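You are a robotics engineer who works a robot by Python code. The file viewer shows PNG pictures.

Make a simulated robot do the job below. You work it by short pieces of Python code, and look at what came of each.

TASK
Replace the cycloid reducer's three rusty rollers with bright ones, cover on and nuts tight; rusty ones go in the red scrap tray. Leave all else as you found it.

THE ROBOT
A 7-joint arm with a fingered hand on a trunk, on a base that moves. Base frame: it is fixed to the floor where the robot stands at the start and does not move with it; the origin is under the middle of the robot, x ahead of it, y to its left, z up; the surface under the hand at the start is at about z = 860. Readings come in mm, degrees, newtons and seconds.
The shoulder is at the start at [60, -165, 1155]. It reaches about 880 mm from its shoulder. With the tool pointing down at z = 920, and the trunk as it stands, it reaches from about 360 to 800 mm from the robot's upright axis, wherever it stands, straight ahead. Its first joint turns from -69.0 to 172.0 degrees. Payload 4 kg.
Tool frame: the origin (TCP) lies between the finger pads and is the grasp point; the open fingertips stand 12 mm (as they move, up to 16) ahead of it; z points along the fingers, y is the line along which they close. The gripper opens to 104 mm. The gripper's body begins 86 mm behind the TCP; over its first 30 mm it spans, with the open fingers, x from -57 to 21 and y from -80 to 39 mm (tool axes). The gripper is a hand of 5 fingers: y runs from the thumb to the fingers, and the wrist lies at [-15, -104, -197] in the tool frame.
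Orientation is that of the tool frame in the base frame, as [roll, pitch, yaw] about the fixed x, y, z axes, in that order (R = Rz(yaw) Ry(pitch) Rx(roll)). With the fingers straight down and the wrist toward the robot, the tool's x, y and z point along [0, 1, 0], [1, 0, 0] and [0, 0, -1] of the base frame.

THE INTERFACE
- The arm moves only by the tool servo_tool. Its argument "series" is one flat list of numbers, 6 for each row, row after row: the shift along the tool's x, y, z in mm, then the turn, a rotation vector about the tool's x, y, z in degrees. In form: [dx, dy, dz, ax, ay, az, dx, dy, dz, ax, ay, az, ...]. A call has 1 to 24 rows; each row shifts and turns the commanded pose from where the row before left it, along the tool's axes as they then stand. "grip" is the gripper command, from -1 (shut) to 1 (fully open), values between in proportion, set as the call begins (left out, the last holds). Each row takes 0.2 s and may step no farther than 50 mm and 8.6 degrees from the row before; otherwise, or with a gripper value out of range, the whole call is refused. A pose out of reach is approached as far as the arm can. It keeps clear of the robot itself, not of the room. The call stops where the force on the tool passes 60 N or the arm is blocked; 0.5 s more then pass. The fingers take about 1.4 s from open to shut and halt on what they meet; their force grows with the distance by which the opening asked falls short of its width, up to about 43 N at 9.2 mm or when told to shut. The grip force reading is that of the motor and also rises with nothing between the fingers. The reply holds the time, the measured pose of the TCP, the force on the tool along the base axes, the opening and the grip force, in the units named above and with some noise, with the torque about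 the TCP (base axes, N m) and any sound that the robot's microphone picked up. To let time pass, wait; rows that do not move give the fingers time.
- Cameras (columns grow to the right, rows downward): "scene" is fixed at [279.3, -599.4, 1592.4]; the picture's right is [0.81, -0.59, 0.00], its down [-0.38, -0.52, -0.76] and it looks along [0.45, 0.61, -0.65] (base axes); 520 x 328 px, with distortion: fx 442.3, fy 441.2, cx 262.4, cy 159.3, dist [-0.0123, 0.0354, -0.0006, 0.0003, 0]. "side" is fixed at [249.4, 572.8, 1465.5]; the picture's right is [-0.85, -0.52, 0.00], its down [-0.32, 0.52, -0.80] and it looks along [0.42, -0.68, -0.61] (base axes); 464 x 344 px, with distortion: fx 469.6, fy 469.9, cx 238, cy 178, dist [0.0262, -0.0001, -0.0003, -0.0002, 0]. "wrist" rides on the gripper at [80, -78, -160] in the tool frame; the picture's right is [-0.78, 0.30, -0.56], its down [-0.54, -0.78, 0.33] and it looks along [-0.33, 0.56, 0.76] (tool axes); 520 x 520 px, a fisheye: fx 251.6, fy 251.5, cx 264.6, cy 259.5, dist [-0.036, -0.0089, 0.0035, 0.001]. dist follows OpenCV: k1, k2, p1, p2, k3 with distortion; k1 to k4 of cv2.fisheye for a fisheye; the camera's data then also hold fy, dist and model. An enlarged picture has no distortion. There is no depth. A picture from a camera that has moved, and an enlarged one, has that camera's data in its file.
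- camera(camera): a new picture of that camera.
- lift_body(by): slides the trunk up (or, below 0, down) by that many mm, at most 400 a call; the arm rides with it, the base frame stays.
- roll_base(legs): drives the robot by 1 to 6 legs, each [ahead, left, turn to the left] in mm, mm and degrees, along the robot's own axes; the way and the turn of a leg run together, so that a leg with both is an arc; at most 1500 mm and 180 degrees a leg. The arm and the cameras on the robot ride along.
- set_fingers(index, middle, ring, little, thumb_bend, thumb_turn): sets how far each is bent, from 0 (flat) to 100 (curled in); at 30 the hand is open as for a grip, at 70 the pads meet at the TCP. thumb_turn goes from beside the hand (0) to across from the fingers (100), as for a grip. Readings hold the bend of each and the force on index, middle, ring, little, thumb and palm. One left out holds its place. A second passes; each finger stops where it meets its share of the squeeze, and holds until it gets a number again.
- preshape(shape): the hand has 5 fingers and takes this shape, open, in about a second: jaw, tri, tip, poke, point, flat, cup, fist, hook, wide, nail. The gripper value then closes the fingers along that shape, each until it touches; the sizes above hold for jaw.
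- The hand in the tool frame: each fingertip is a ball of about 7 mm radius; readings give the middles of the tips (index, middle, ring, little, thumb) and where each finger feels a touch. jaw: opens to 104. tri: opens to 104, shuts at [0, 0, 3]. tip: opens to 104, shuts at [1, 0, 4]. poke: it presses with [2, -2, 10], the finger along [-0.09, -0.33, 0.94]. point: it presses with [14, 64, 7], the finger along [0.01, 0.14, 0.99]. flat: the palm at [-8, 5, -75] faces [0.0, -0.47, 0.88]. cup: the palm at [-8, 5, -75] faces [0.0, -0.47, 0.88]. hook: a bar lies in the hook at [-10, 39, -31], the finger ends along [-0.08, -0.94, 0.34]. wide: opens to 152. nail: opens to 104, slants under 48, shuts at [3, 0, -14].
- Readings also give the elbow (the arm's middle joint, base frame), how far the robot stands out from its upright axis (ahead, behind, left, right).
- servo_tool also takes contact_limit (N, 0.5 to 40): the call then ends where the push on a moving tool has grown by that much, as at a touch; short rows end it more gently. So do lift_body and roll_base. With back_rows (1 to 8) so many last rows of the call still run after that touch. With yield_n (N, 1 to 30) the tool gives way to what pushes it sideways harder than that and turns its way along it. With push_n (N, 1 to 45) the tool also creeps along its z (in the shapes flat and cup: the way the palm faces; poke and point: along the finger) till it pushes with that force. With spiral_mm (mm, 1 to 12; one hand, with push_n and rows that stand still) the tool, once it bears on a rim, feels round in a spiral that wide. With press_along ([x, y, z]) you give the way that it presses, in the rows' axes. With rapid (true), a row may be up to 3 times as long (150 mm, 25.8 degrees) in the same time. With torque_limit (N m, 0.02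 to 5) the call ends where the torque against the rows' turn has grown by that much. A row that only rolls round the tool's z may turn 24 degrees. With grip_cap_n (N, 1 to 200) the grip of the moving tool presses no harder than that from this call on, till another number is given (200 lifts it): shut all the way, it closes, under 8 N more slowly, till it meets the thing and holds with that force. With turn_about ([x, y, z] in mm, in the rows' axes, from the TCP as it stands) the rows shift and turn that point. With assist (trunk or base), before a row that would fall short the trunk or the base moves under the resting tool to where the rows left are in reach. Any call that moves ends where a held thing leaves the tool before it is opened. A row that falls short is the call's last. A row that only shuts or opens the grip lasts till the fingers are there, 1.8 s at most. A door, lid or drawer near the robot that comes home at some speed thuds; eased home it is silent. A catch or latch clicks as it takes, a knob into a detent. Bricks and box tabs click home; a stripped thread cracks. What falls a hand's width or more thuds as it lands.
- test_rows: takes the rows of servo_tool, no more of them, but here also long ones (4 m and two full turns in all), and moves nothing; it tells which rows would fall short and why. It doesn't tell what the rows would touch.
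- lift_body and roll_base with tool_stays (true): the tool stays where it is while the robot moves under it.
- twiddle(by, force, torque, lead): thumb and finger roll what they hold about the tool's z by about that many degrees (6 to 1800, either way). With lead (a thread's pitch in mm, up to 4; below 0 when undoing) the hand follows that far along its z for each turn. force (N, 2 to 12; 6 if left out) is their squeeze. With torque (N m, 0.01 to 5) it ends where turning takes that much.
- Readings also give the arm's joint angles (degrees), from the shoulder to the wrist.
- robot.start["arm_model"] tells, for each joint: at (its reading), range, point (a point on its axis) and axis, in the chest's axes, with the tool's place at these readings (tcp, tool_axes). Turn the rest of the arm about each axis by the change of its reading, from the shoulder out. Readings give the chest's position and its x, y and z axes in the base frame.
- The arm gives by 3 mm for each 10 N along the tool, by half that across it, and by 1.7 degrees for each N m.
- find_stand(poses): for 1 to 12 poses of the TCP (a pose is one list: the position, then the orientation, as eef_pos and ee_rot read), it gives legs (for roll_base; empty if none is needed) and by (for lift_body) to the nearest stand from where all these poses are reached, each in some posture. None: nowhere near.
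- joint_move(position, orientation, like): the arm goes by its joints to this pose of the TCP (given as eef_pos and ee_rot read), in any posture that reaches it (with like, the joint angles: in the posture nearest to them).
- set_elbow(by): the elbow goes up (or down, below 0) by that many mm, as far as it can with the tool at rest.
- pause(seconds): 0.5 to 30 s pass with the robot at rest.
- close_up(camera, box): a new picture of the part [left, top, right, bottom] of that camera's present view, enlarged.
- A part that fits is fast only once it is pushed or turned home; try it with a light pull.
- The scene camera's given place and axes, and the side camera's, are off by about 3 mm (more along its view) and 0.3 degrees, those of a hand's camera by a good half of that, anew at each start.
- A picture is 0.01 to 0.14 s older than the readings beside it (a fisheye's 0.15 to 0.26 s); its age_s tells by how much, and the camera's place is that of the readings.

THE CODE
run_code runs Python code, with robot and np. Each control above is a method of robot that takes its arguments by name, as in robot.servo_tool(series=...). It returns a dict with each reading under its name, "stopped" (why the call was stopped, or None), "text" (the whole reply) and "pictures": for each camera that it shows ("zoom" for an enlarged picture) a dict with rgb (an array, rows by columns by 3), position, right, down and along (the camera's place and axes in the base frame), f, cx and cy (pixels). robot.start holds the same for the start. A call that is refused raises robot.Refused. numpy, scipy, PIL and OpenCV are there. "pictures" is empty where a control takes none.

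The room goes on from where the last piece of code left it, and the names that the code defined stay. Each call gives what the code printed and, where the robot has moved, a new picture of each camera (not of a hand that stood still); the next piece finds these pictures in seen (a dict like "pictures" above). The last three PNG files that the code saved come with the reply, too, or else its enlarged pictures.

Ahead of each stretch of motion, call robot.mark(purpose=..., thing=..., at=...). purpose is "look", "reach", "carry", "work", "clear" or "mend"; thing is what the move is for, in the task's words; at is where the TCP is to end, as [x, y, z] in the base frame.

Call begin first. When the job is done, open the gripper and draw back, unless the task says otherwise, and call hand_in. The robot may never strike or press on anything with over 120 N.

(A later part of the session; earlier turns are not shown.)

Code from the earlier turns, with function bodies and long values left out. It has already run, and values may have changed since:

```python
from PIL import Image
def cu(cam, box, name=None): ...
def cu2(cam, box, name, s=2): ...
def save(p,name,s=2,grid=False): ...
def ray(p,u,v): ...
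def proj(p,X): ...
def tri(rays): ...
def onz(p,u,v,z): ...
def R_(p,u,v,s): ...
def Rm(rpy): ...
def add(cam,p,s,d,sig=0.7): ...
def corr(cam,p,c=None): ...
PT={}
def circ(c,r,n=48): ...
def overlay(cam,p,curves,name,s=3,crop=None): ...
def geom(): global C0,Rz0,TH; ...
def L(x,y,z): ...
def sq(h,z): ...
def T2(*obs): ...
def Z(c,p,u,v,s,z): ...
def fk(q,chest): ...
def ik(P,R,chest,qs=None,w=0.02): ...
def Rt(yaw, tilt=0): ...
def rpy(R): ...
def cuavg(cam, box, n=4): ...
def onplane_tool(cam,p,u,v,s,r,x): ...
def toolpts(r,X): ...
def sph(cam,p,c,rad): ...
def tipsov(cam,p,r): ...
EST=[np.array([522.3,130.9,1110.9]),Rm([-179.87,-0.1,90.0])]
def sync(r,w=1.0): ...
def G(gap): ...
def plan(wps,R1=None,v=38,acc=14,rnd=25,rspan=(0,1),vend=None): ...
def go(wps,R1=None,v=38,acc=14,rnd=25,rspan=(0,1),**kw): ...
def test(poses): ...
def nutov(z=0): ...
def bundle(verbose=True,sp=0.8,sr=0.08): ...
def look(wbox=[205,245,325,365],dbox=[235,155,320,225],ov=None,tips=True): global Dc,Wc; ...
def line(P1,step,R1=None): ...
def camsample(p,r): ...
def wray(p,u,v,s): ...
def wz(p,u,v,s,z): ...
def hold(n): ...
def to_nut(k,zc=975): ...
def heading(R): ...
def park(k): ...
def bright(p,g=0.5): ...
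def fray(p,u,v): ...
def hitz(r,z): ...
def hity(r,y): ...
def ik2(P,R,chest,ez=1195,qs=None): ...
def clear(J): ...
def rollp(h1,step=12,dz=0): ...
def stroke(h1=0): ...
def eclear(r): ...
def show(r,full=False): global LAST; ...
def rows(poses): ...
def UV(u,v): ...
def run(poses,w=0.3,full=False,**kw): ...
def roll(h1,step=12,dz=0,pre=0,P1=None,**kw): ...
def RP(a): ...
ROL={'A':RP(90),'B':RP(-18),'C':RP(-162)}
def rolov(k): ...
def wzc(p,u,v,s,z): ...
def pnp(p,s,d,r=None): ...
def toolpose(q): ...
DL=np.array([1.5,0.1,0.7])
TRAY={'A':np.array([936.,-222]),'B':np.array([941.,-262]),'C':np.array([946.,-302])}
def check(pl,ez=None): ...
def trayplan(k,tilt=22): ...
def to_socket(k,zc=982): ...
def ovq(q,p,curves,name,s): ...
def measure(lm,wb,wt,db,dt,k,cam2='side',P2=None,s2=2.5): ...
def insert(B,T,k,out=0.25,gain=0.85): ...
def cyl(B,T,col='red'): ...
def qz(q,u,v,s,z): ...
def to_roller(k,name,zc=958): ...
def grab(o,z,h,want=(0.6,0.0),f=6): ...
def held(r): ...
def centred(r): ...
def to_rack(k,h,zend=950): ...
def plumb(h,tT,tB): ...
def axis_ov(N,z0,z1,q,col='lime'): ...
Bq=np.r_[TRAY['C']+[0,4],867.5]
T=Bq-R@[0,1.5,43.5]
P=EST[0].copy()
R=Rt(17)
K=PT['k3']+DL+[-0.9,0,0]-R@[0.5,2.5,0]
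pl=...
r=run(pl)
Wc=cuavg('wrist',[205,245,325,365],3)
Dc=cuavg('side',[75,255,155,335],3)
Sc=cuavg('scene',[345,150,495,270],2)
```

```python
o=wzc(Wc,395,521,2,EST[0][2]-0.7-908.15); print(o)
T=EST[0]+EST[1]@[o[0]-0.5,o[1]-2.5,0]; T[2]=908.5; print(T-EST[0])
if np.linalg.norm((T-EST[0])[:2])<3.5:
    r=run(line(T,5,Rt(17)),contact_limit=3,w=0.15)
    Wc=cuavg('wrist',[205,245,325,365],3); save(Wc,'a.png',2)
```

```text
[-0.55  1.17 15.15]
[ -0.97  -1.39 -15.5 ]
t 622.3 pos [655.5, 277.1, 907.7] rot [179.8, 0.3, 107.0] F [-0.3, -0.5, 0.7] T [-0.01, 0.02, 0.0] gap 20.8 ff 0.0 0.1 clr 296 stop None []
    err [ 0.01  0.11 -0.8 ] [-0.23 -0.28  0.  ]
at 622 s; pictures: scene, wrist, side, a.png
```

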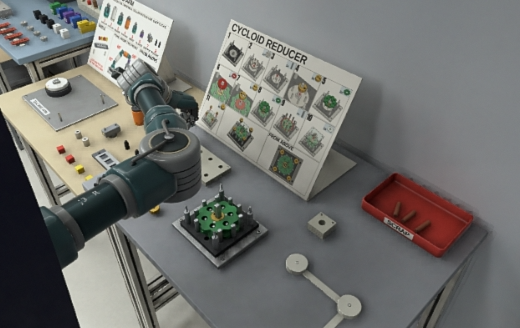

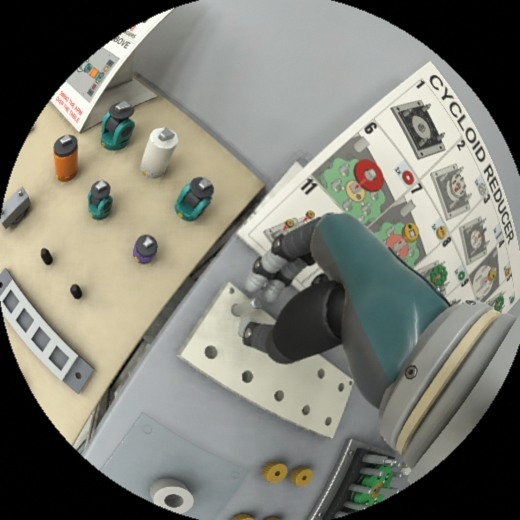

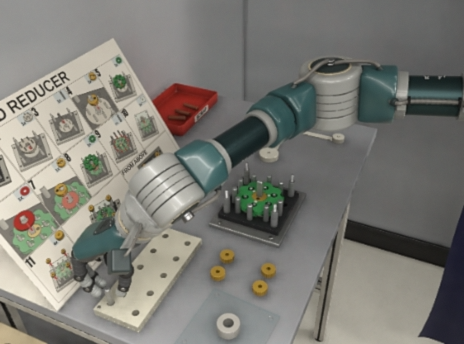

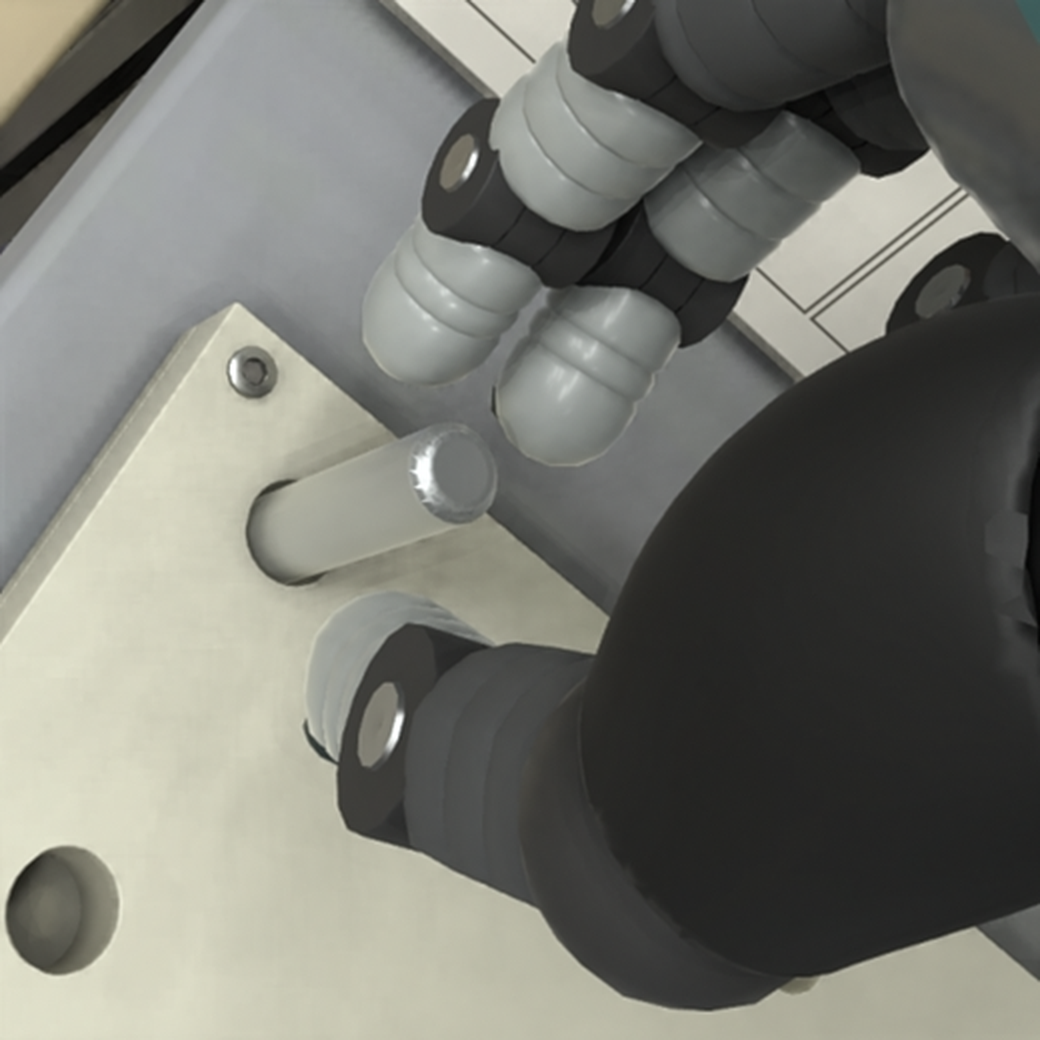

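```python
r=run(hold(1),grip=-1,grip_cap_n=7,w=0.15); print(r['fingertips'],r.get('touch'),r['finger forces'])
ff=r['finger forces']
if min(ff[0],ff[1],ff[4])>1.5 and not r['stopped']:
    N=ROL['C']+DL; P=EST[0].copy()
    robot.mark(purpose='carry',thing='bright roller into the socket',at=[float(N[0]),float(N[1]),914.8])
    r=run(line(P+[0,0,16],4),contact_limit=4); print(r['fingertips'],r.get('touch'),r['finger forces'])
Wc=cuavg('wrist',[205,245,325,365],3); save(Wc,'a.png',2)
Dc=cuavg('side',[75,255,155,335],3); save(Dc,'b.png',2)
```

```text
t 623.6 pos [655.7, 277.0, 907.8] rot [179.8, 0.3, 107.0] F [-0.1, -0.5, -0.1] T [0.01, -0.02, -0.03] gap 3.9 ff 2.9 4.3 clr 297 stop None []
    err [ 0.21 -0.01 -0.58] [-0.19 -0.24  0.  ]
[[9.4, 8.0, 3.2], [-9.2, 7.8, 3.2], [-24.6, -7.4, -57.0], [-35.7, -7.9, -63.5], [-0.2, -8.2, 2.7]] [[4.4, 5.2, 3.8], [-3.5, 5.2, 3.9], None, None, [-0.4, -1.4, 1.9]] [2.9, 2.7, 0.0, 0.0, 4.3, 0.0]
t 624.8 pos [655.8, 276.8, 924.0] rot [179.8, 0.3, 107.0] F [0.3, -0.1, -0.3] T [0.0, 0.01, -0.04] gap 2.7 ff 3.8 5.5 clr 296 stop None []
    err [ 0.28 -0.21 -0.29] [-0.17 -0.2   0.  ]
[[9.0, 7.0, 3.8], [-9.1, 7.0, 3.2], [-24.9, -5.0, -65.1], [-37.4, -5.2, -70.4], [-0.2, -8.2, 2.7]] [[4.7, 3.8, 3.7], [-5.1, 3.4, 3.0], None, None, [0.2, -1.9, 2.1]] [3.8, 4.2, 0.0, 0.1, 5.5, 0.0]
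at 625 s; pictures: scene, wrist, side, a.png, b.png
```

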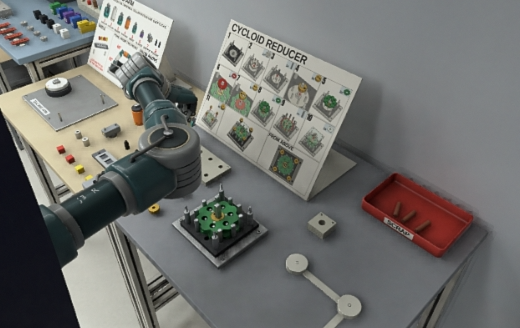

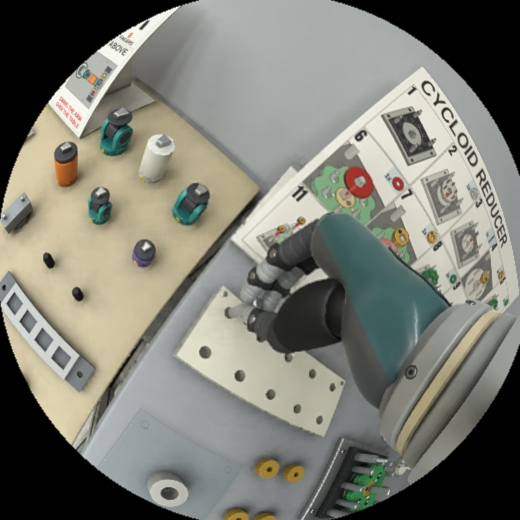

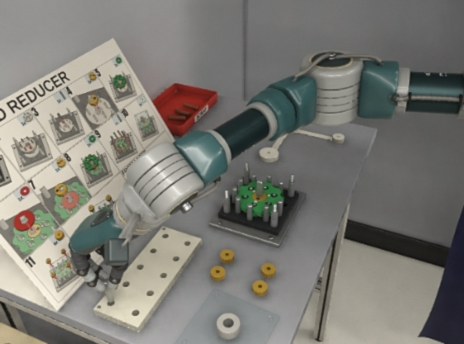

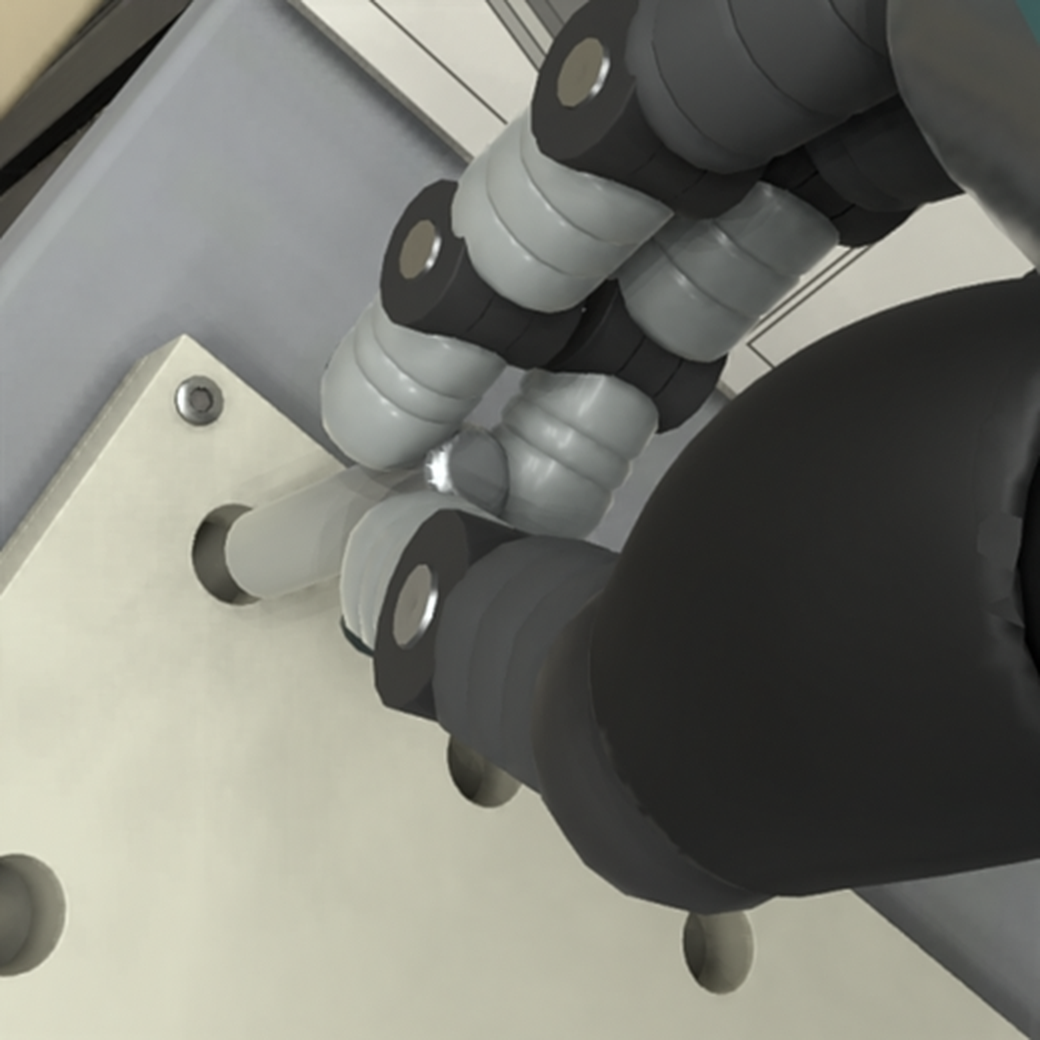

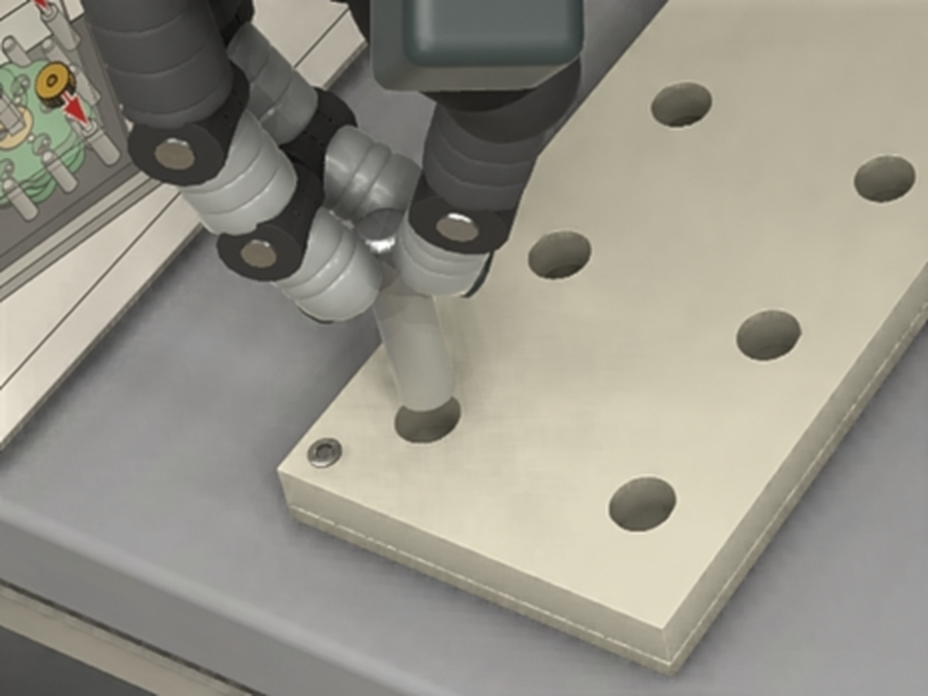

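```python
tT=wzc(Wc,472,470,2,-0.7); tB=wzc(Wc,262,555,2,43.3); print(tT,tB)
q=corr('wrist',Wc); q2=corr('side',Dc)
T,e1=tri([R_(q,472,470,2),R_(q2,380,226,2)]); B,e2=tri([R_(q,262,555,2),R_(q2,425,389,2)])
print(T,B,np.linalg.norm(T-B),np.degrees(((T-B)/np.linalg.norm(T-B))[:2]))
R1=plumb(-6,tT,tB); rad=(ROL['C']-C0)[:2]/48
Bt=np.r_[ROL['C'][:2]+0.7*rad,906.5]+DL; P1=Bt-R1@tB; P=EST[0].copy(); print(P1)
pl=plan([[P[0],P[1],990],[P1[0],P1[1],990],P1],R1,v=32,acc=8,rnd=[40,18],rspan=(0.1,0.85)); check(pl)
r=run(pl); print(r['fingertips'],r.get('touch'),r['finger forces'])
Wc=cuavg('wrist',[165,225,325,385],3); save(Wc,'a.png',2)
Dc=cuavg('side',[230,150,318,222],4); save(Dc,'b.png',2.5)
```

```text
[ 0.95  2.69 -0.7 ] [ 0.58  1.95 43.3 ]
[657.82 278.43 923.76] [656.13 278.63 882.19] 41.60643932567146 [ 2.32 -0.27]
[530.18 -60.55 950.45]
18 rows; clearance [296, 296, 296, 293, 268, 237, 197, 146, 139, 139] max err 0.0 [  84.   44.  -86.  135. -131.   96.  -86.]
t 629.3 pos [529.9, -60.5, 950.4] rot [179.3, -0.6, 83.9] F [-0.2, -0.9, -0.3] T [0.03, 0.03, 0.0] gap 1.2 ff 5.0 5.3 clr 140 stop None []
    err [-0.28  0.05 -0.05] [ 0.15  0.25 -0.1 ]
[[9.0, 7.0, 3.8], [-9.0, 7.0, 3.7], [-25.3, -4.4, -64.1], [-37.2, -5.9, -70.5], [-0.1, -8.2, 3.0]] [[3.3, 4.4, 3.9], [-4.3, 4.8, 3.5], None, None, [-0.2, -1.6, 3.2]] [5.0, 5.0, 0.0, 0.0, 5.3, 0.0]
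at 629 s; pictures: scene, wrist, side, a.png, b.png
```

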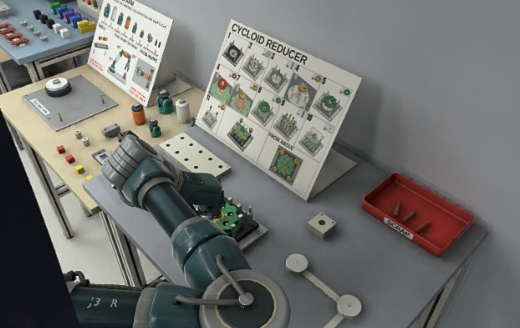

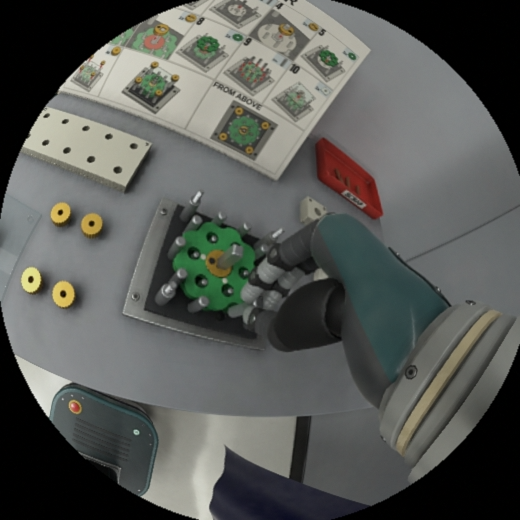

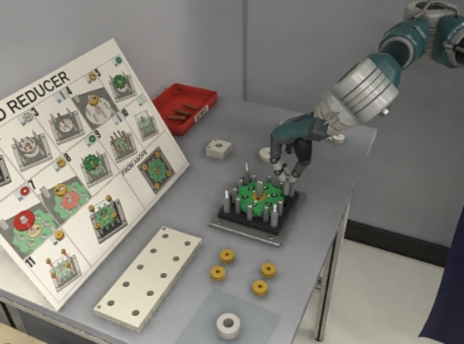

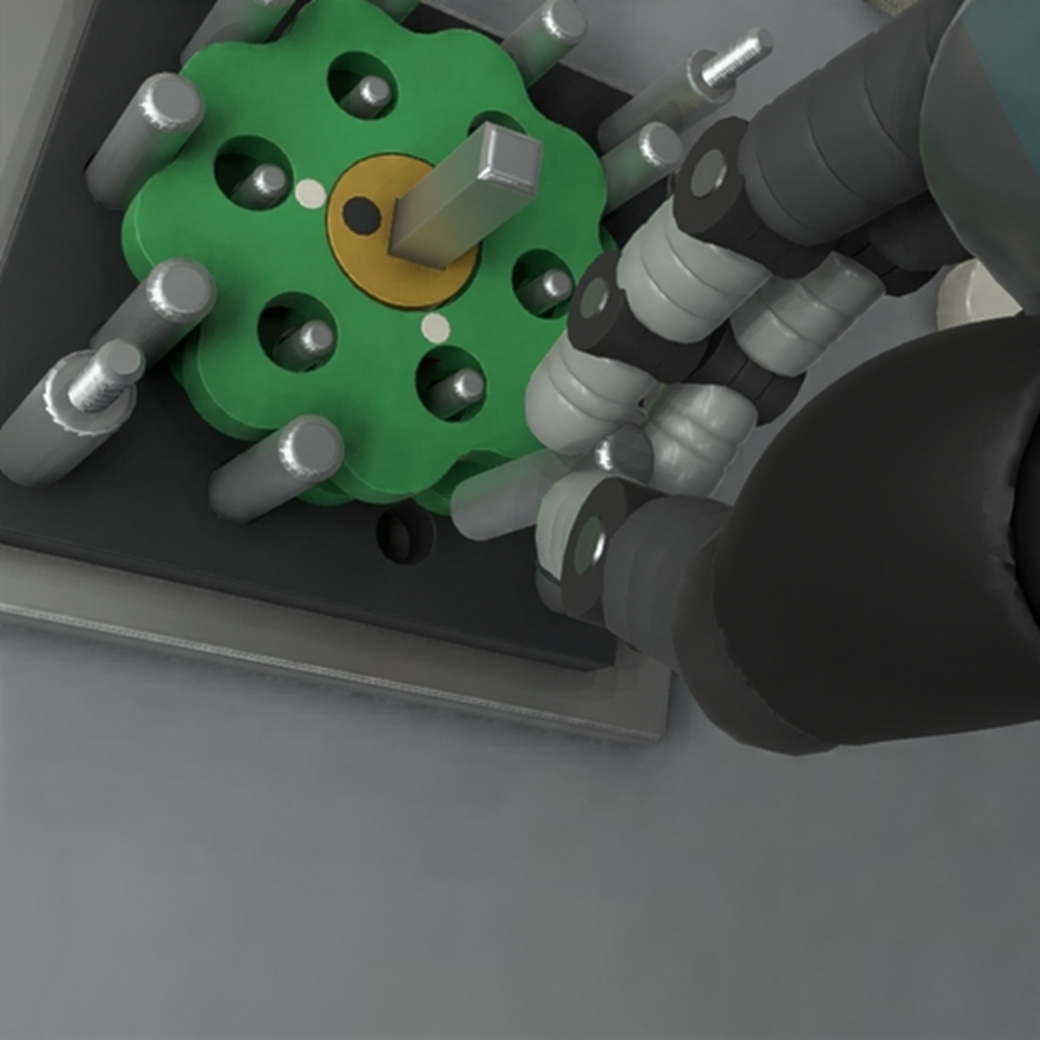

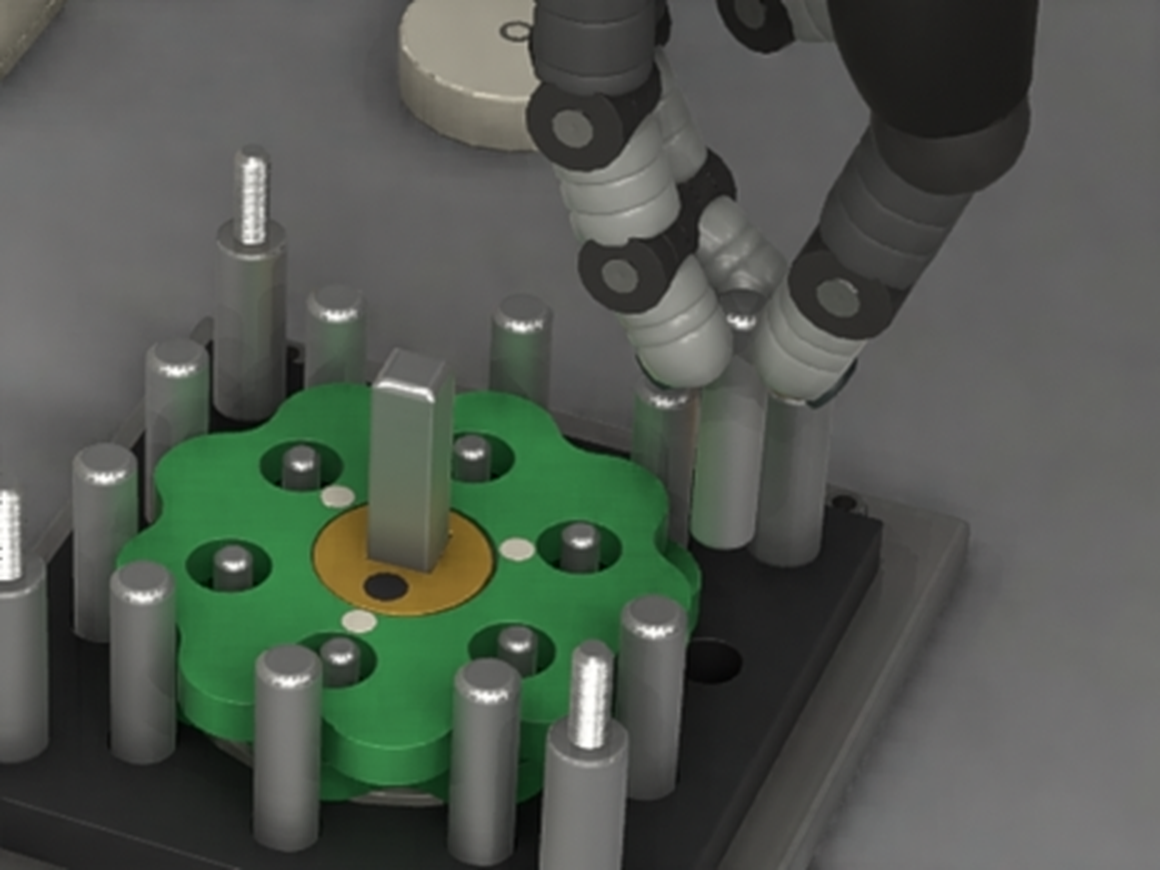

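```python
lm={'r90':(176,98),'r126':(186,287),'tMP':(123,359),'r162':(316,444),'r-18':(565,17),'r-54':(663,143),'tPM':(762,41),'hC':(406,533)}
B,T=measure(lm,(478,511),(625,452),(723,529),(742,303),'C')
q=pnp(Wc,2,lm); print('hole',qz(q,406,533,2,880.7),Z('side',Dc,711,662,2.5,880.7), 'shaft',tri([R_(q,513,154,2),R_(corr('side',Dc),412,366,2.5)]))
```

```text
pnp [ 0.71  1.12 -0.4  -0.06  0.07  0.09] res [-1.4  1.4 -0.7  0.2  2.1 -1.2 -1.   0.4  0.9  1.4  0.3  0.9  1.5 -2.3 -0.8 -1.5]
bottom [531.4  -60.96 907.12] [0.41 0.41] top [531.49 -61.25 950.76] [0.28 0.28] len 43.64103031400366 tilt deg [ 0.12 -0.38] 
 off bottom [-0.68 -1.26] off top [-0.59 -1.55] tool [528.03 -61.93 950.65] EST [530.1  -60.53 950.44]
pnp [ 0.71  1.12 -0.4  -0.06  0.07  0.09] res [-1.4  1.4 -0.7  0.2  2.1 -1.2 -1.   0.4  0.9  1.4  0.3  0.9  1.5 -2.3 -0.8 -1.5]
hole [531.68 -60.13 880.7 ] [531.71 -60.14 880.7 ] shaft (array([575.  , -37.77, 936.8 ]), [np.float64(0.13886787010714324), np.float64(0.13886787010710933)])
at 629 s; pictures: a.png, b.png
```

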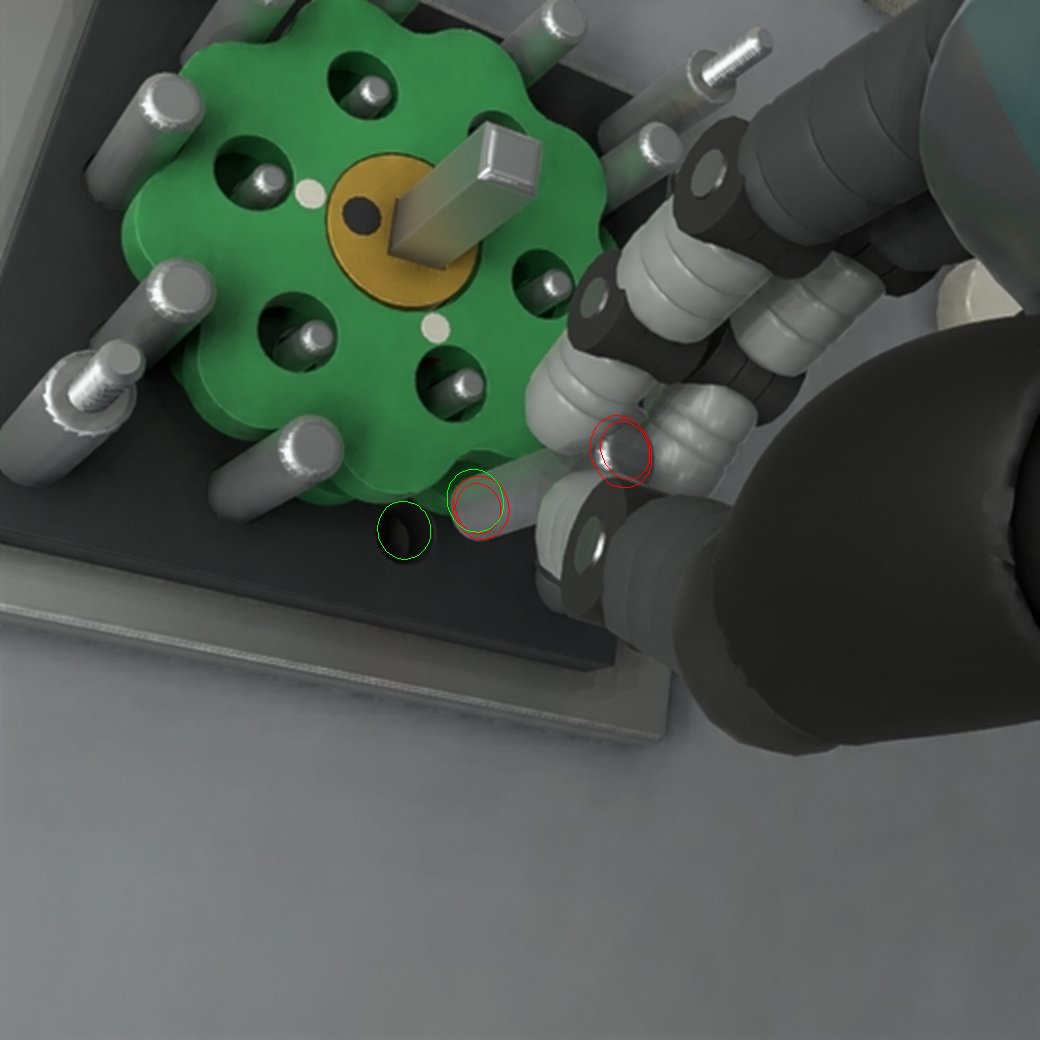

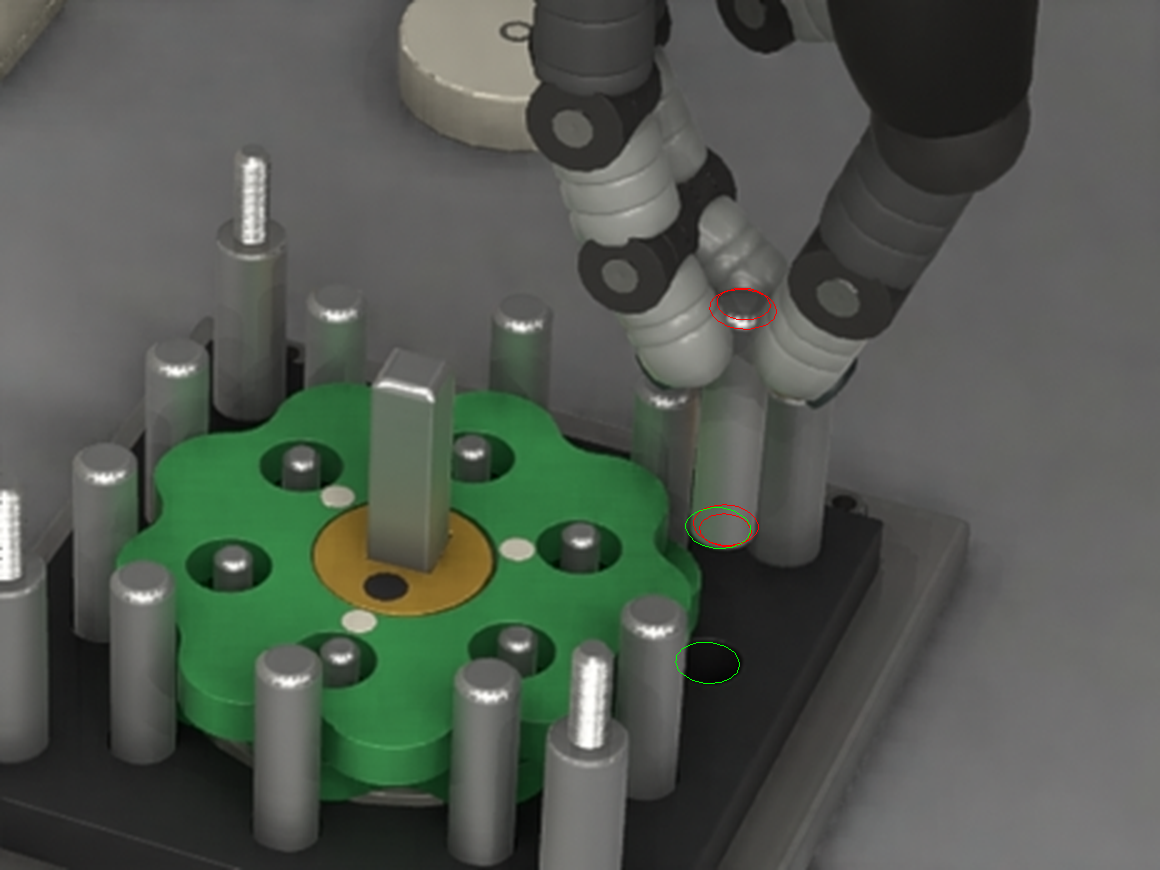

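```python
P1=EST[0]+[-0.1,0.55,-3]
pl=[(P1,EST[1].copy())]+[(P1+[0,0,-21*(i+1)/6],EST[1].copy()) for i in range(6)]
r=run(pl,contact_limit=2,w=0.15); print(r['fingertips'],r.get('touch'),r['finger forces'])
Wc=cuavg('wrist',[205,275,275,345],3); save(bright(Wc,0.7),'a.png',2)
Dc=cuavg('side',[265,170,305,215],4); save(bright(Dc,0.7),'b.png',4)
```

```text
t 631.1 pos [530.6, -58.1, 926.1] rot [179.4, -0.5, 83.9] F [0.5, -0.1, 0.3] T [0.0, -0.01, 0.01] gap 2.7 ff 4.8 5.3 clr 141 stop None []
    err [ 0.6   1.88 -0.34] [ 0.02  0.29 -0.07]
[[9.0, 7.0, 3.8], [-9.0, 7.0, 3.7], [-25.3, -4.4, -64.1], [-37.2, -5.9, -70.5], [-1.0, -8.2, 1.8]] [[3.8, 3.5, 3.8], [-5.1, 3.8, 4.4], None, None, [-1.0, -2.3, 2.8]] [4.8, 6.5, 0.1, 0.0, 5.3, 0.0]
at 631 s; pictures: scene, wrist, side, a.png, b.png
```

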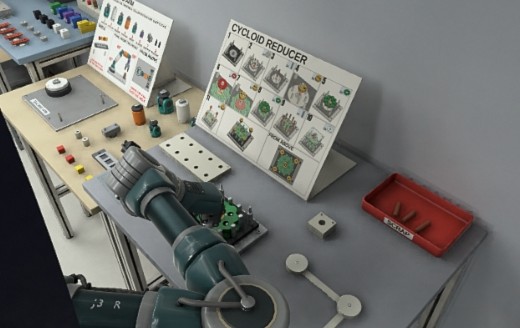

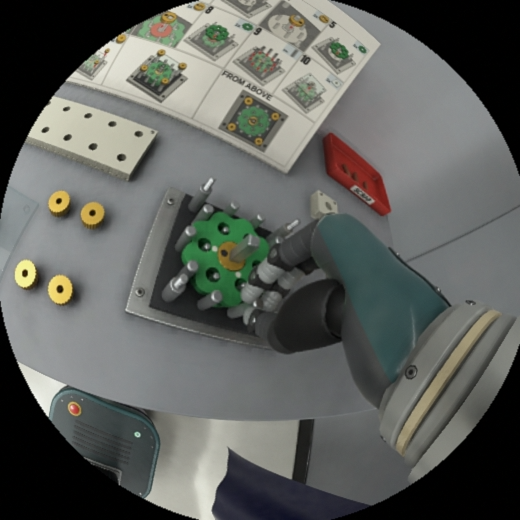

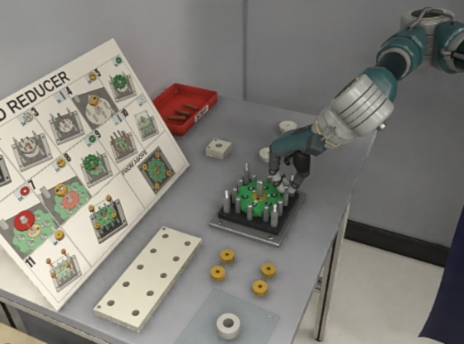

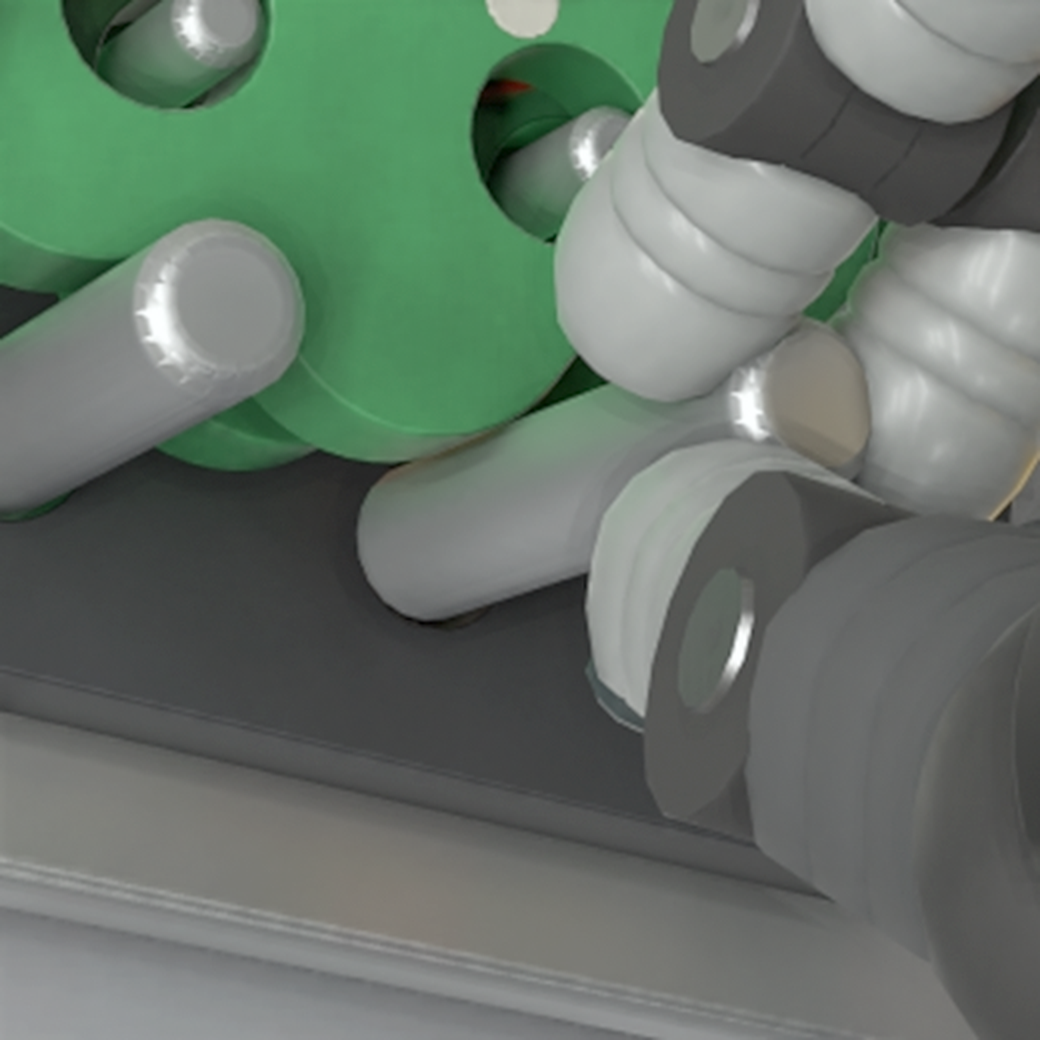

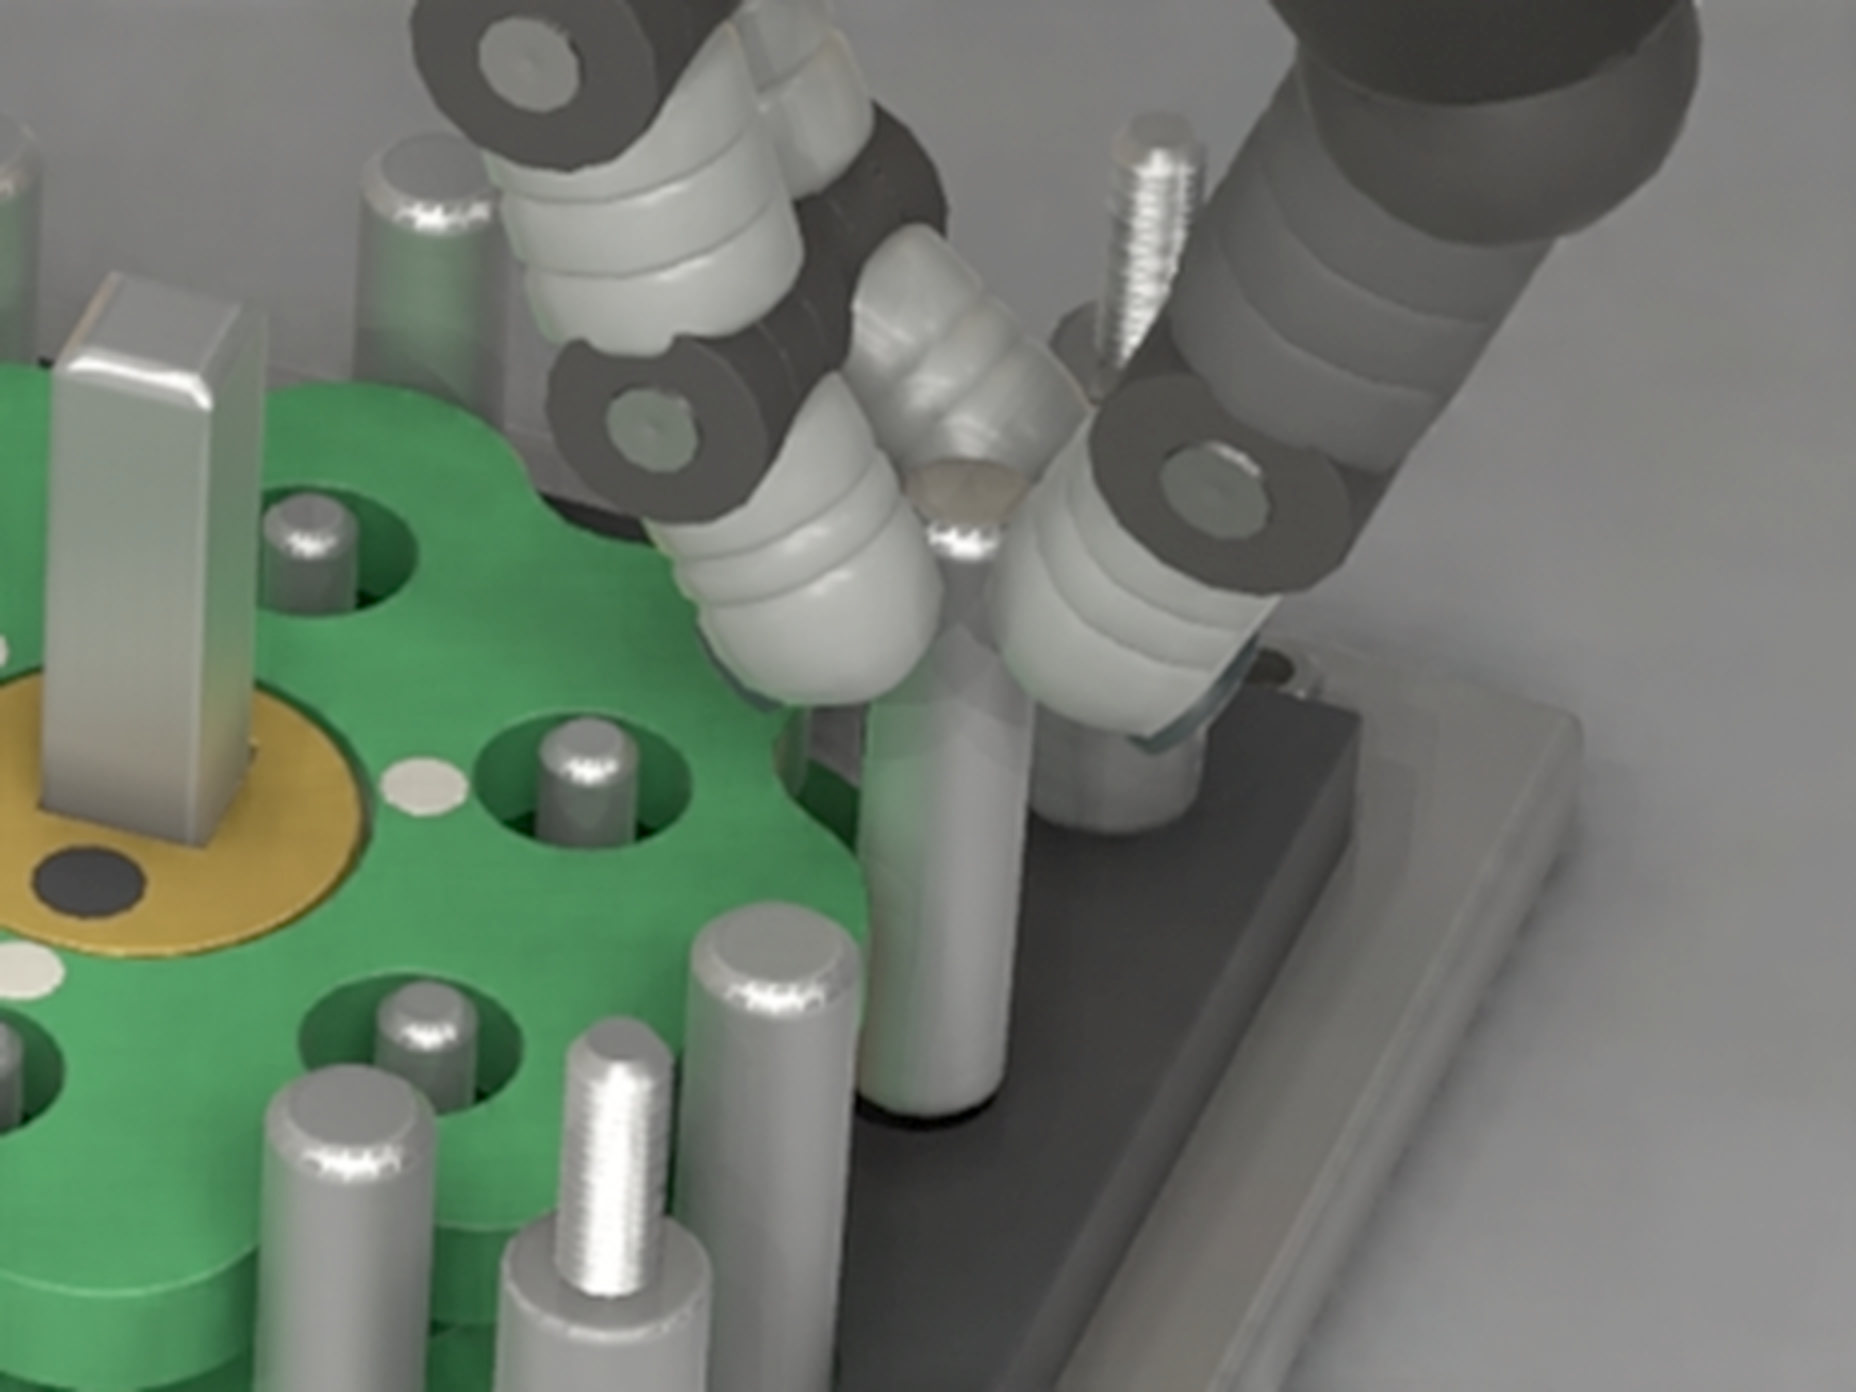

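```python
W2=cuavg('wrist',[165,225,325,385],3); save(W2,'c.png',2)
H=np.array([531.7,-60.13,880.7]); qd=corr('side',Dc)
ovq(qd,bright(Dc,0.7),[(circ(H,5.4),'lime')],'b.png',4); Image.open('b.png').crop((750,900,1150,1200)).resize((1000,750),Image.LANCZOS).save('b.png')
```

```text
at 631 s; pictures: c.png, b.png
```

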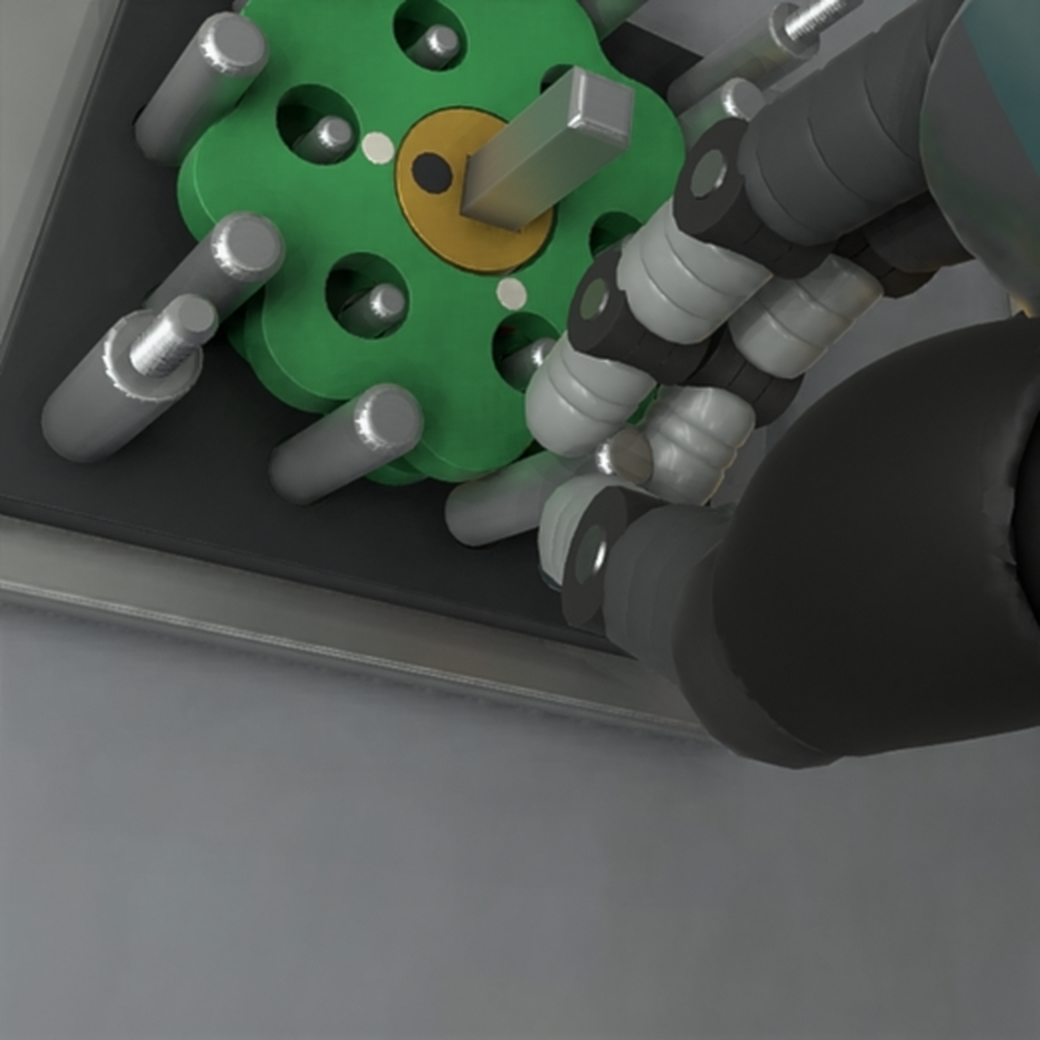

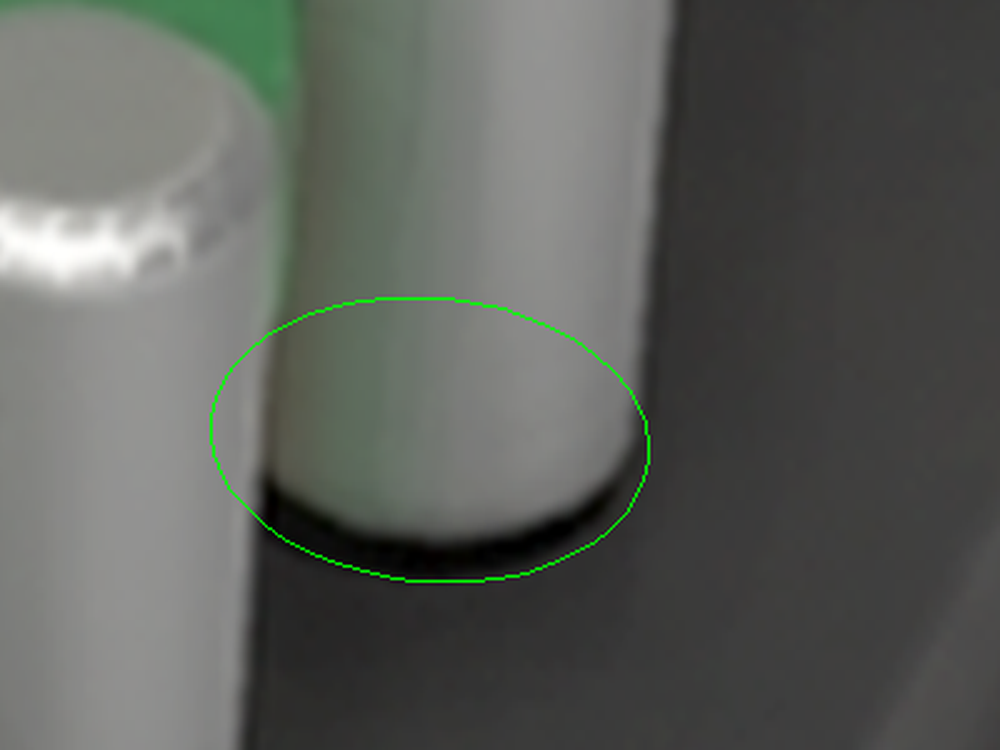

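```python
lm={'r90':(237,38),'r126':(253,241),'tMP':(194,315),'r162':(394,414)}
q=pnp(W2,2,lm)
B,e=tri([R_(q,471,517,2),R_(qd,750+436/2.5,900+425/2.5,4)]); T,e2=tri([R_(q,626,454,2),R_(qd,967,490,4)]); print(B,e,T,e2,B-H,T-H)
cv=cyl(B,T)+[(circ(H,5.4),'lime')]
ovq(q,bright(W2,0.7),cv,'a.png',2); Image.open('a.png').crop((400,400,680,600)).resize((1120,800),Image.LANCZOS).save('a.png')
ovq(qd,bright(Dc,0.7),cv,'b.png',4); Image.open('b.png').crop((750,400,1150,1200)).save('b.png')
```

```text
pnp [ 0.56  0.17  0.97 -0.08 -0.06  0.  ] res [-0.3  0.1 -0.7  0.3  1.9 -1.8 -0.3  1.3]
[530.22 -57.34 883.8 ] [np.float64(0.09553458086202753), np.float64(0.09553458086198804)] [530.7  -57.74 928.64] [np.float64(0.0025452997346077258), np.float64(0.002545299734517174)] [-1.48  2.79  3.1 ] [-1.    2.39 47.94]
at 631 s; pictures: a.png, b.png
```

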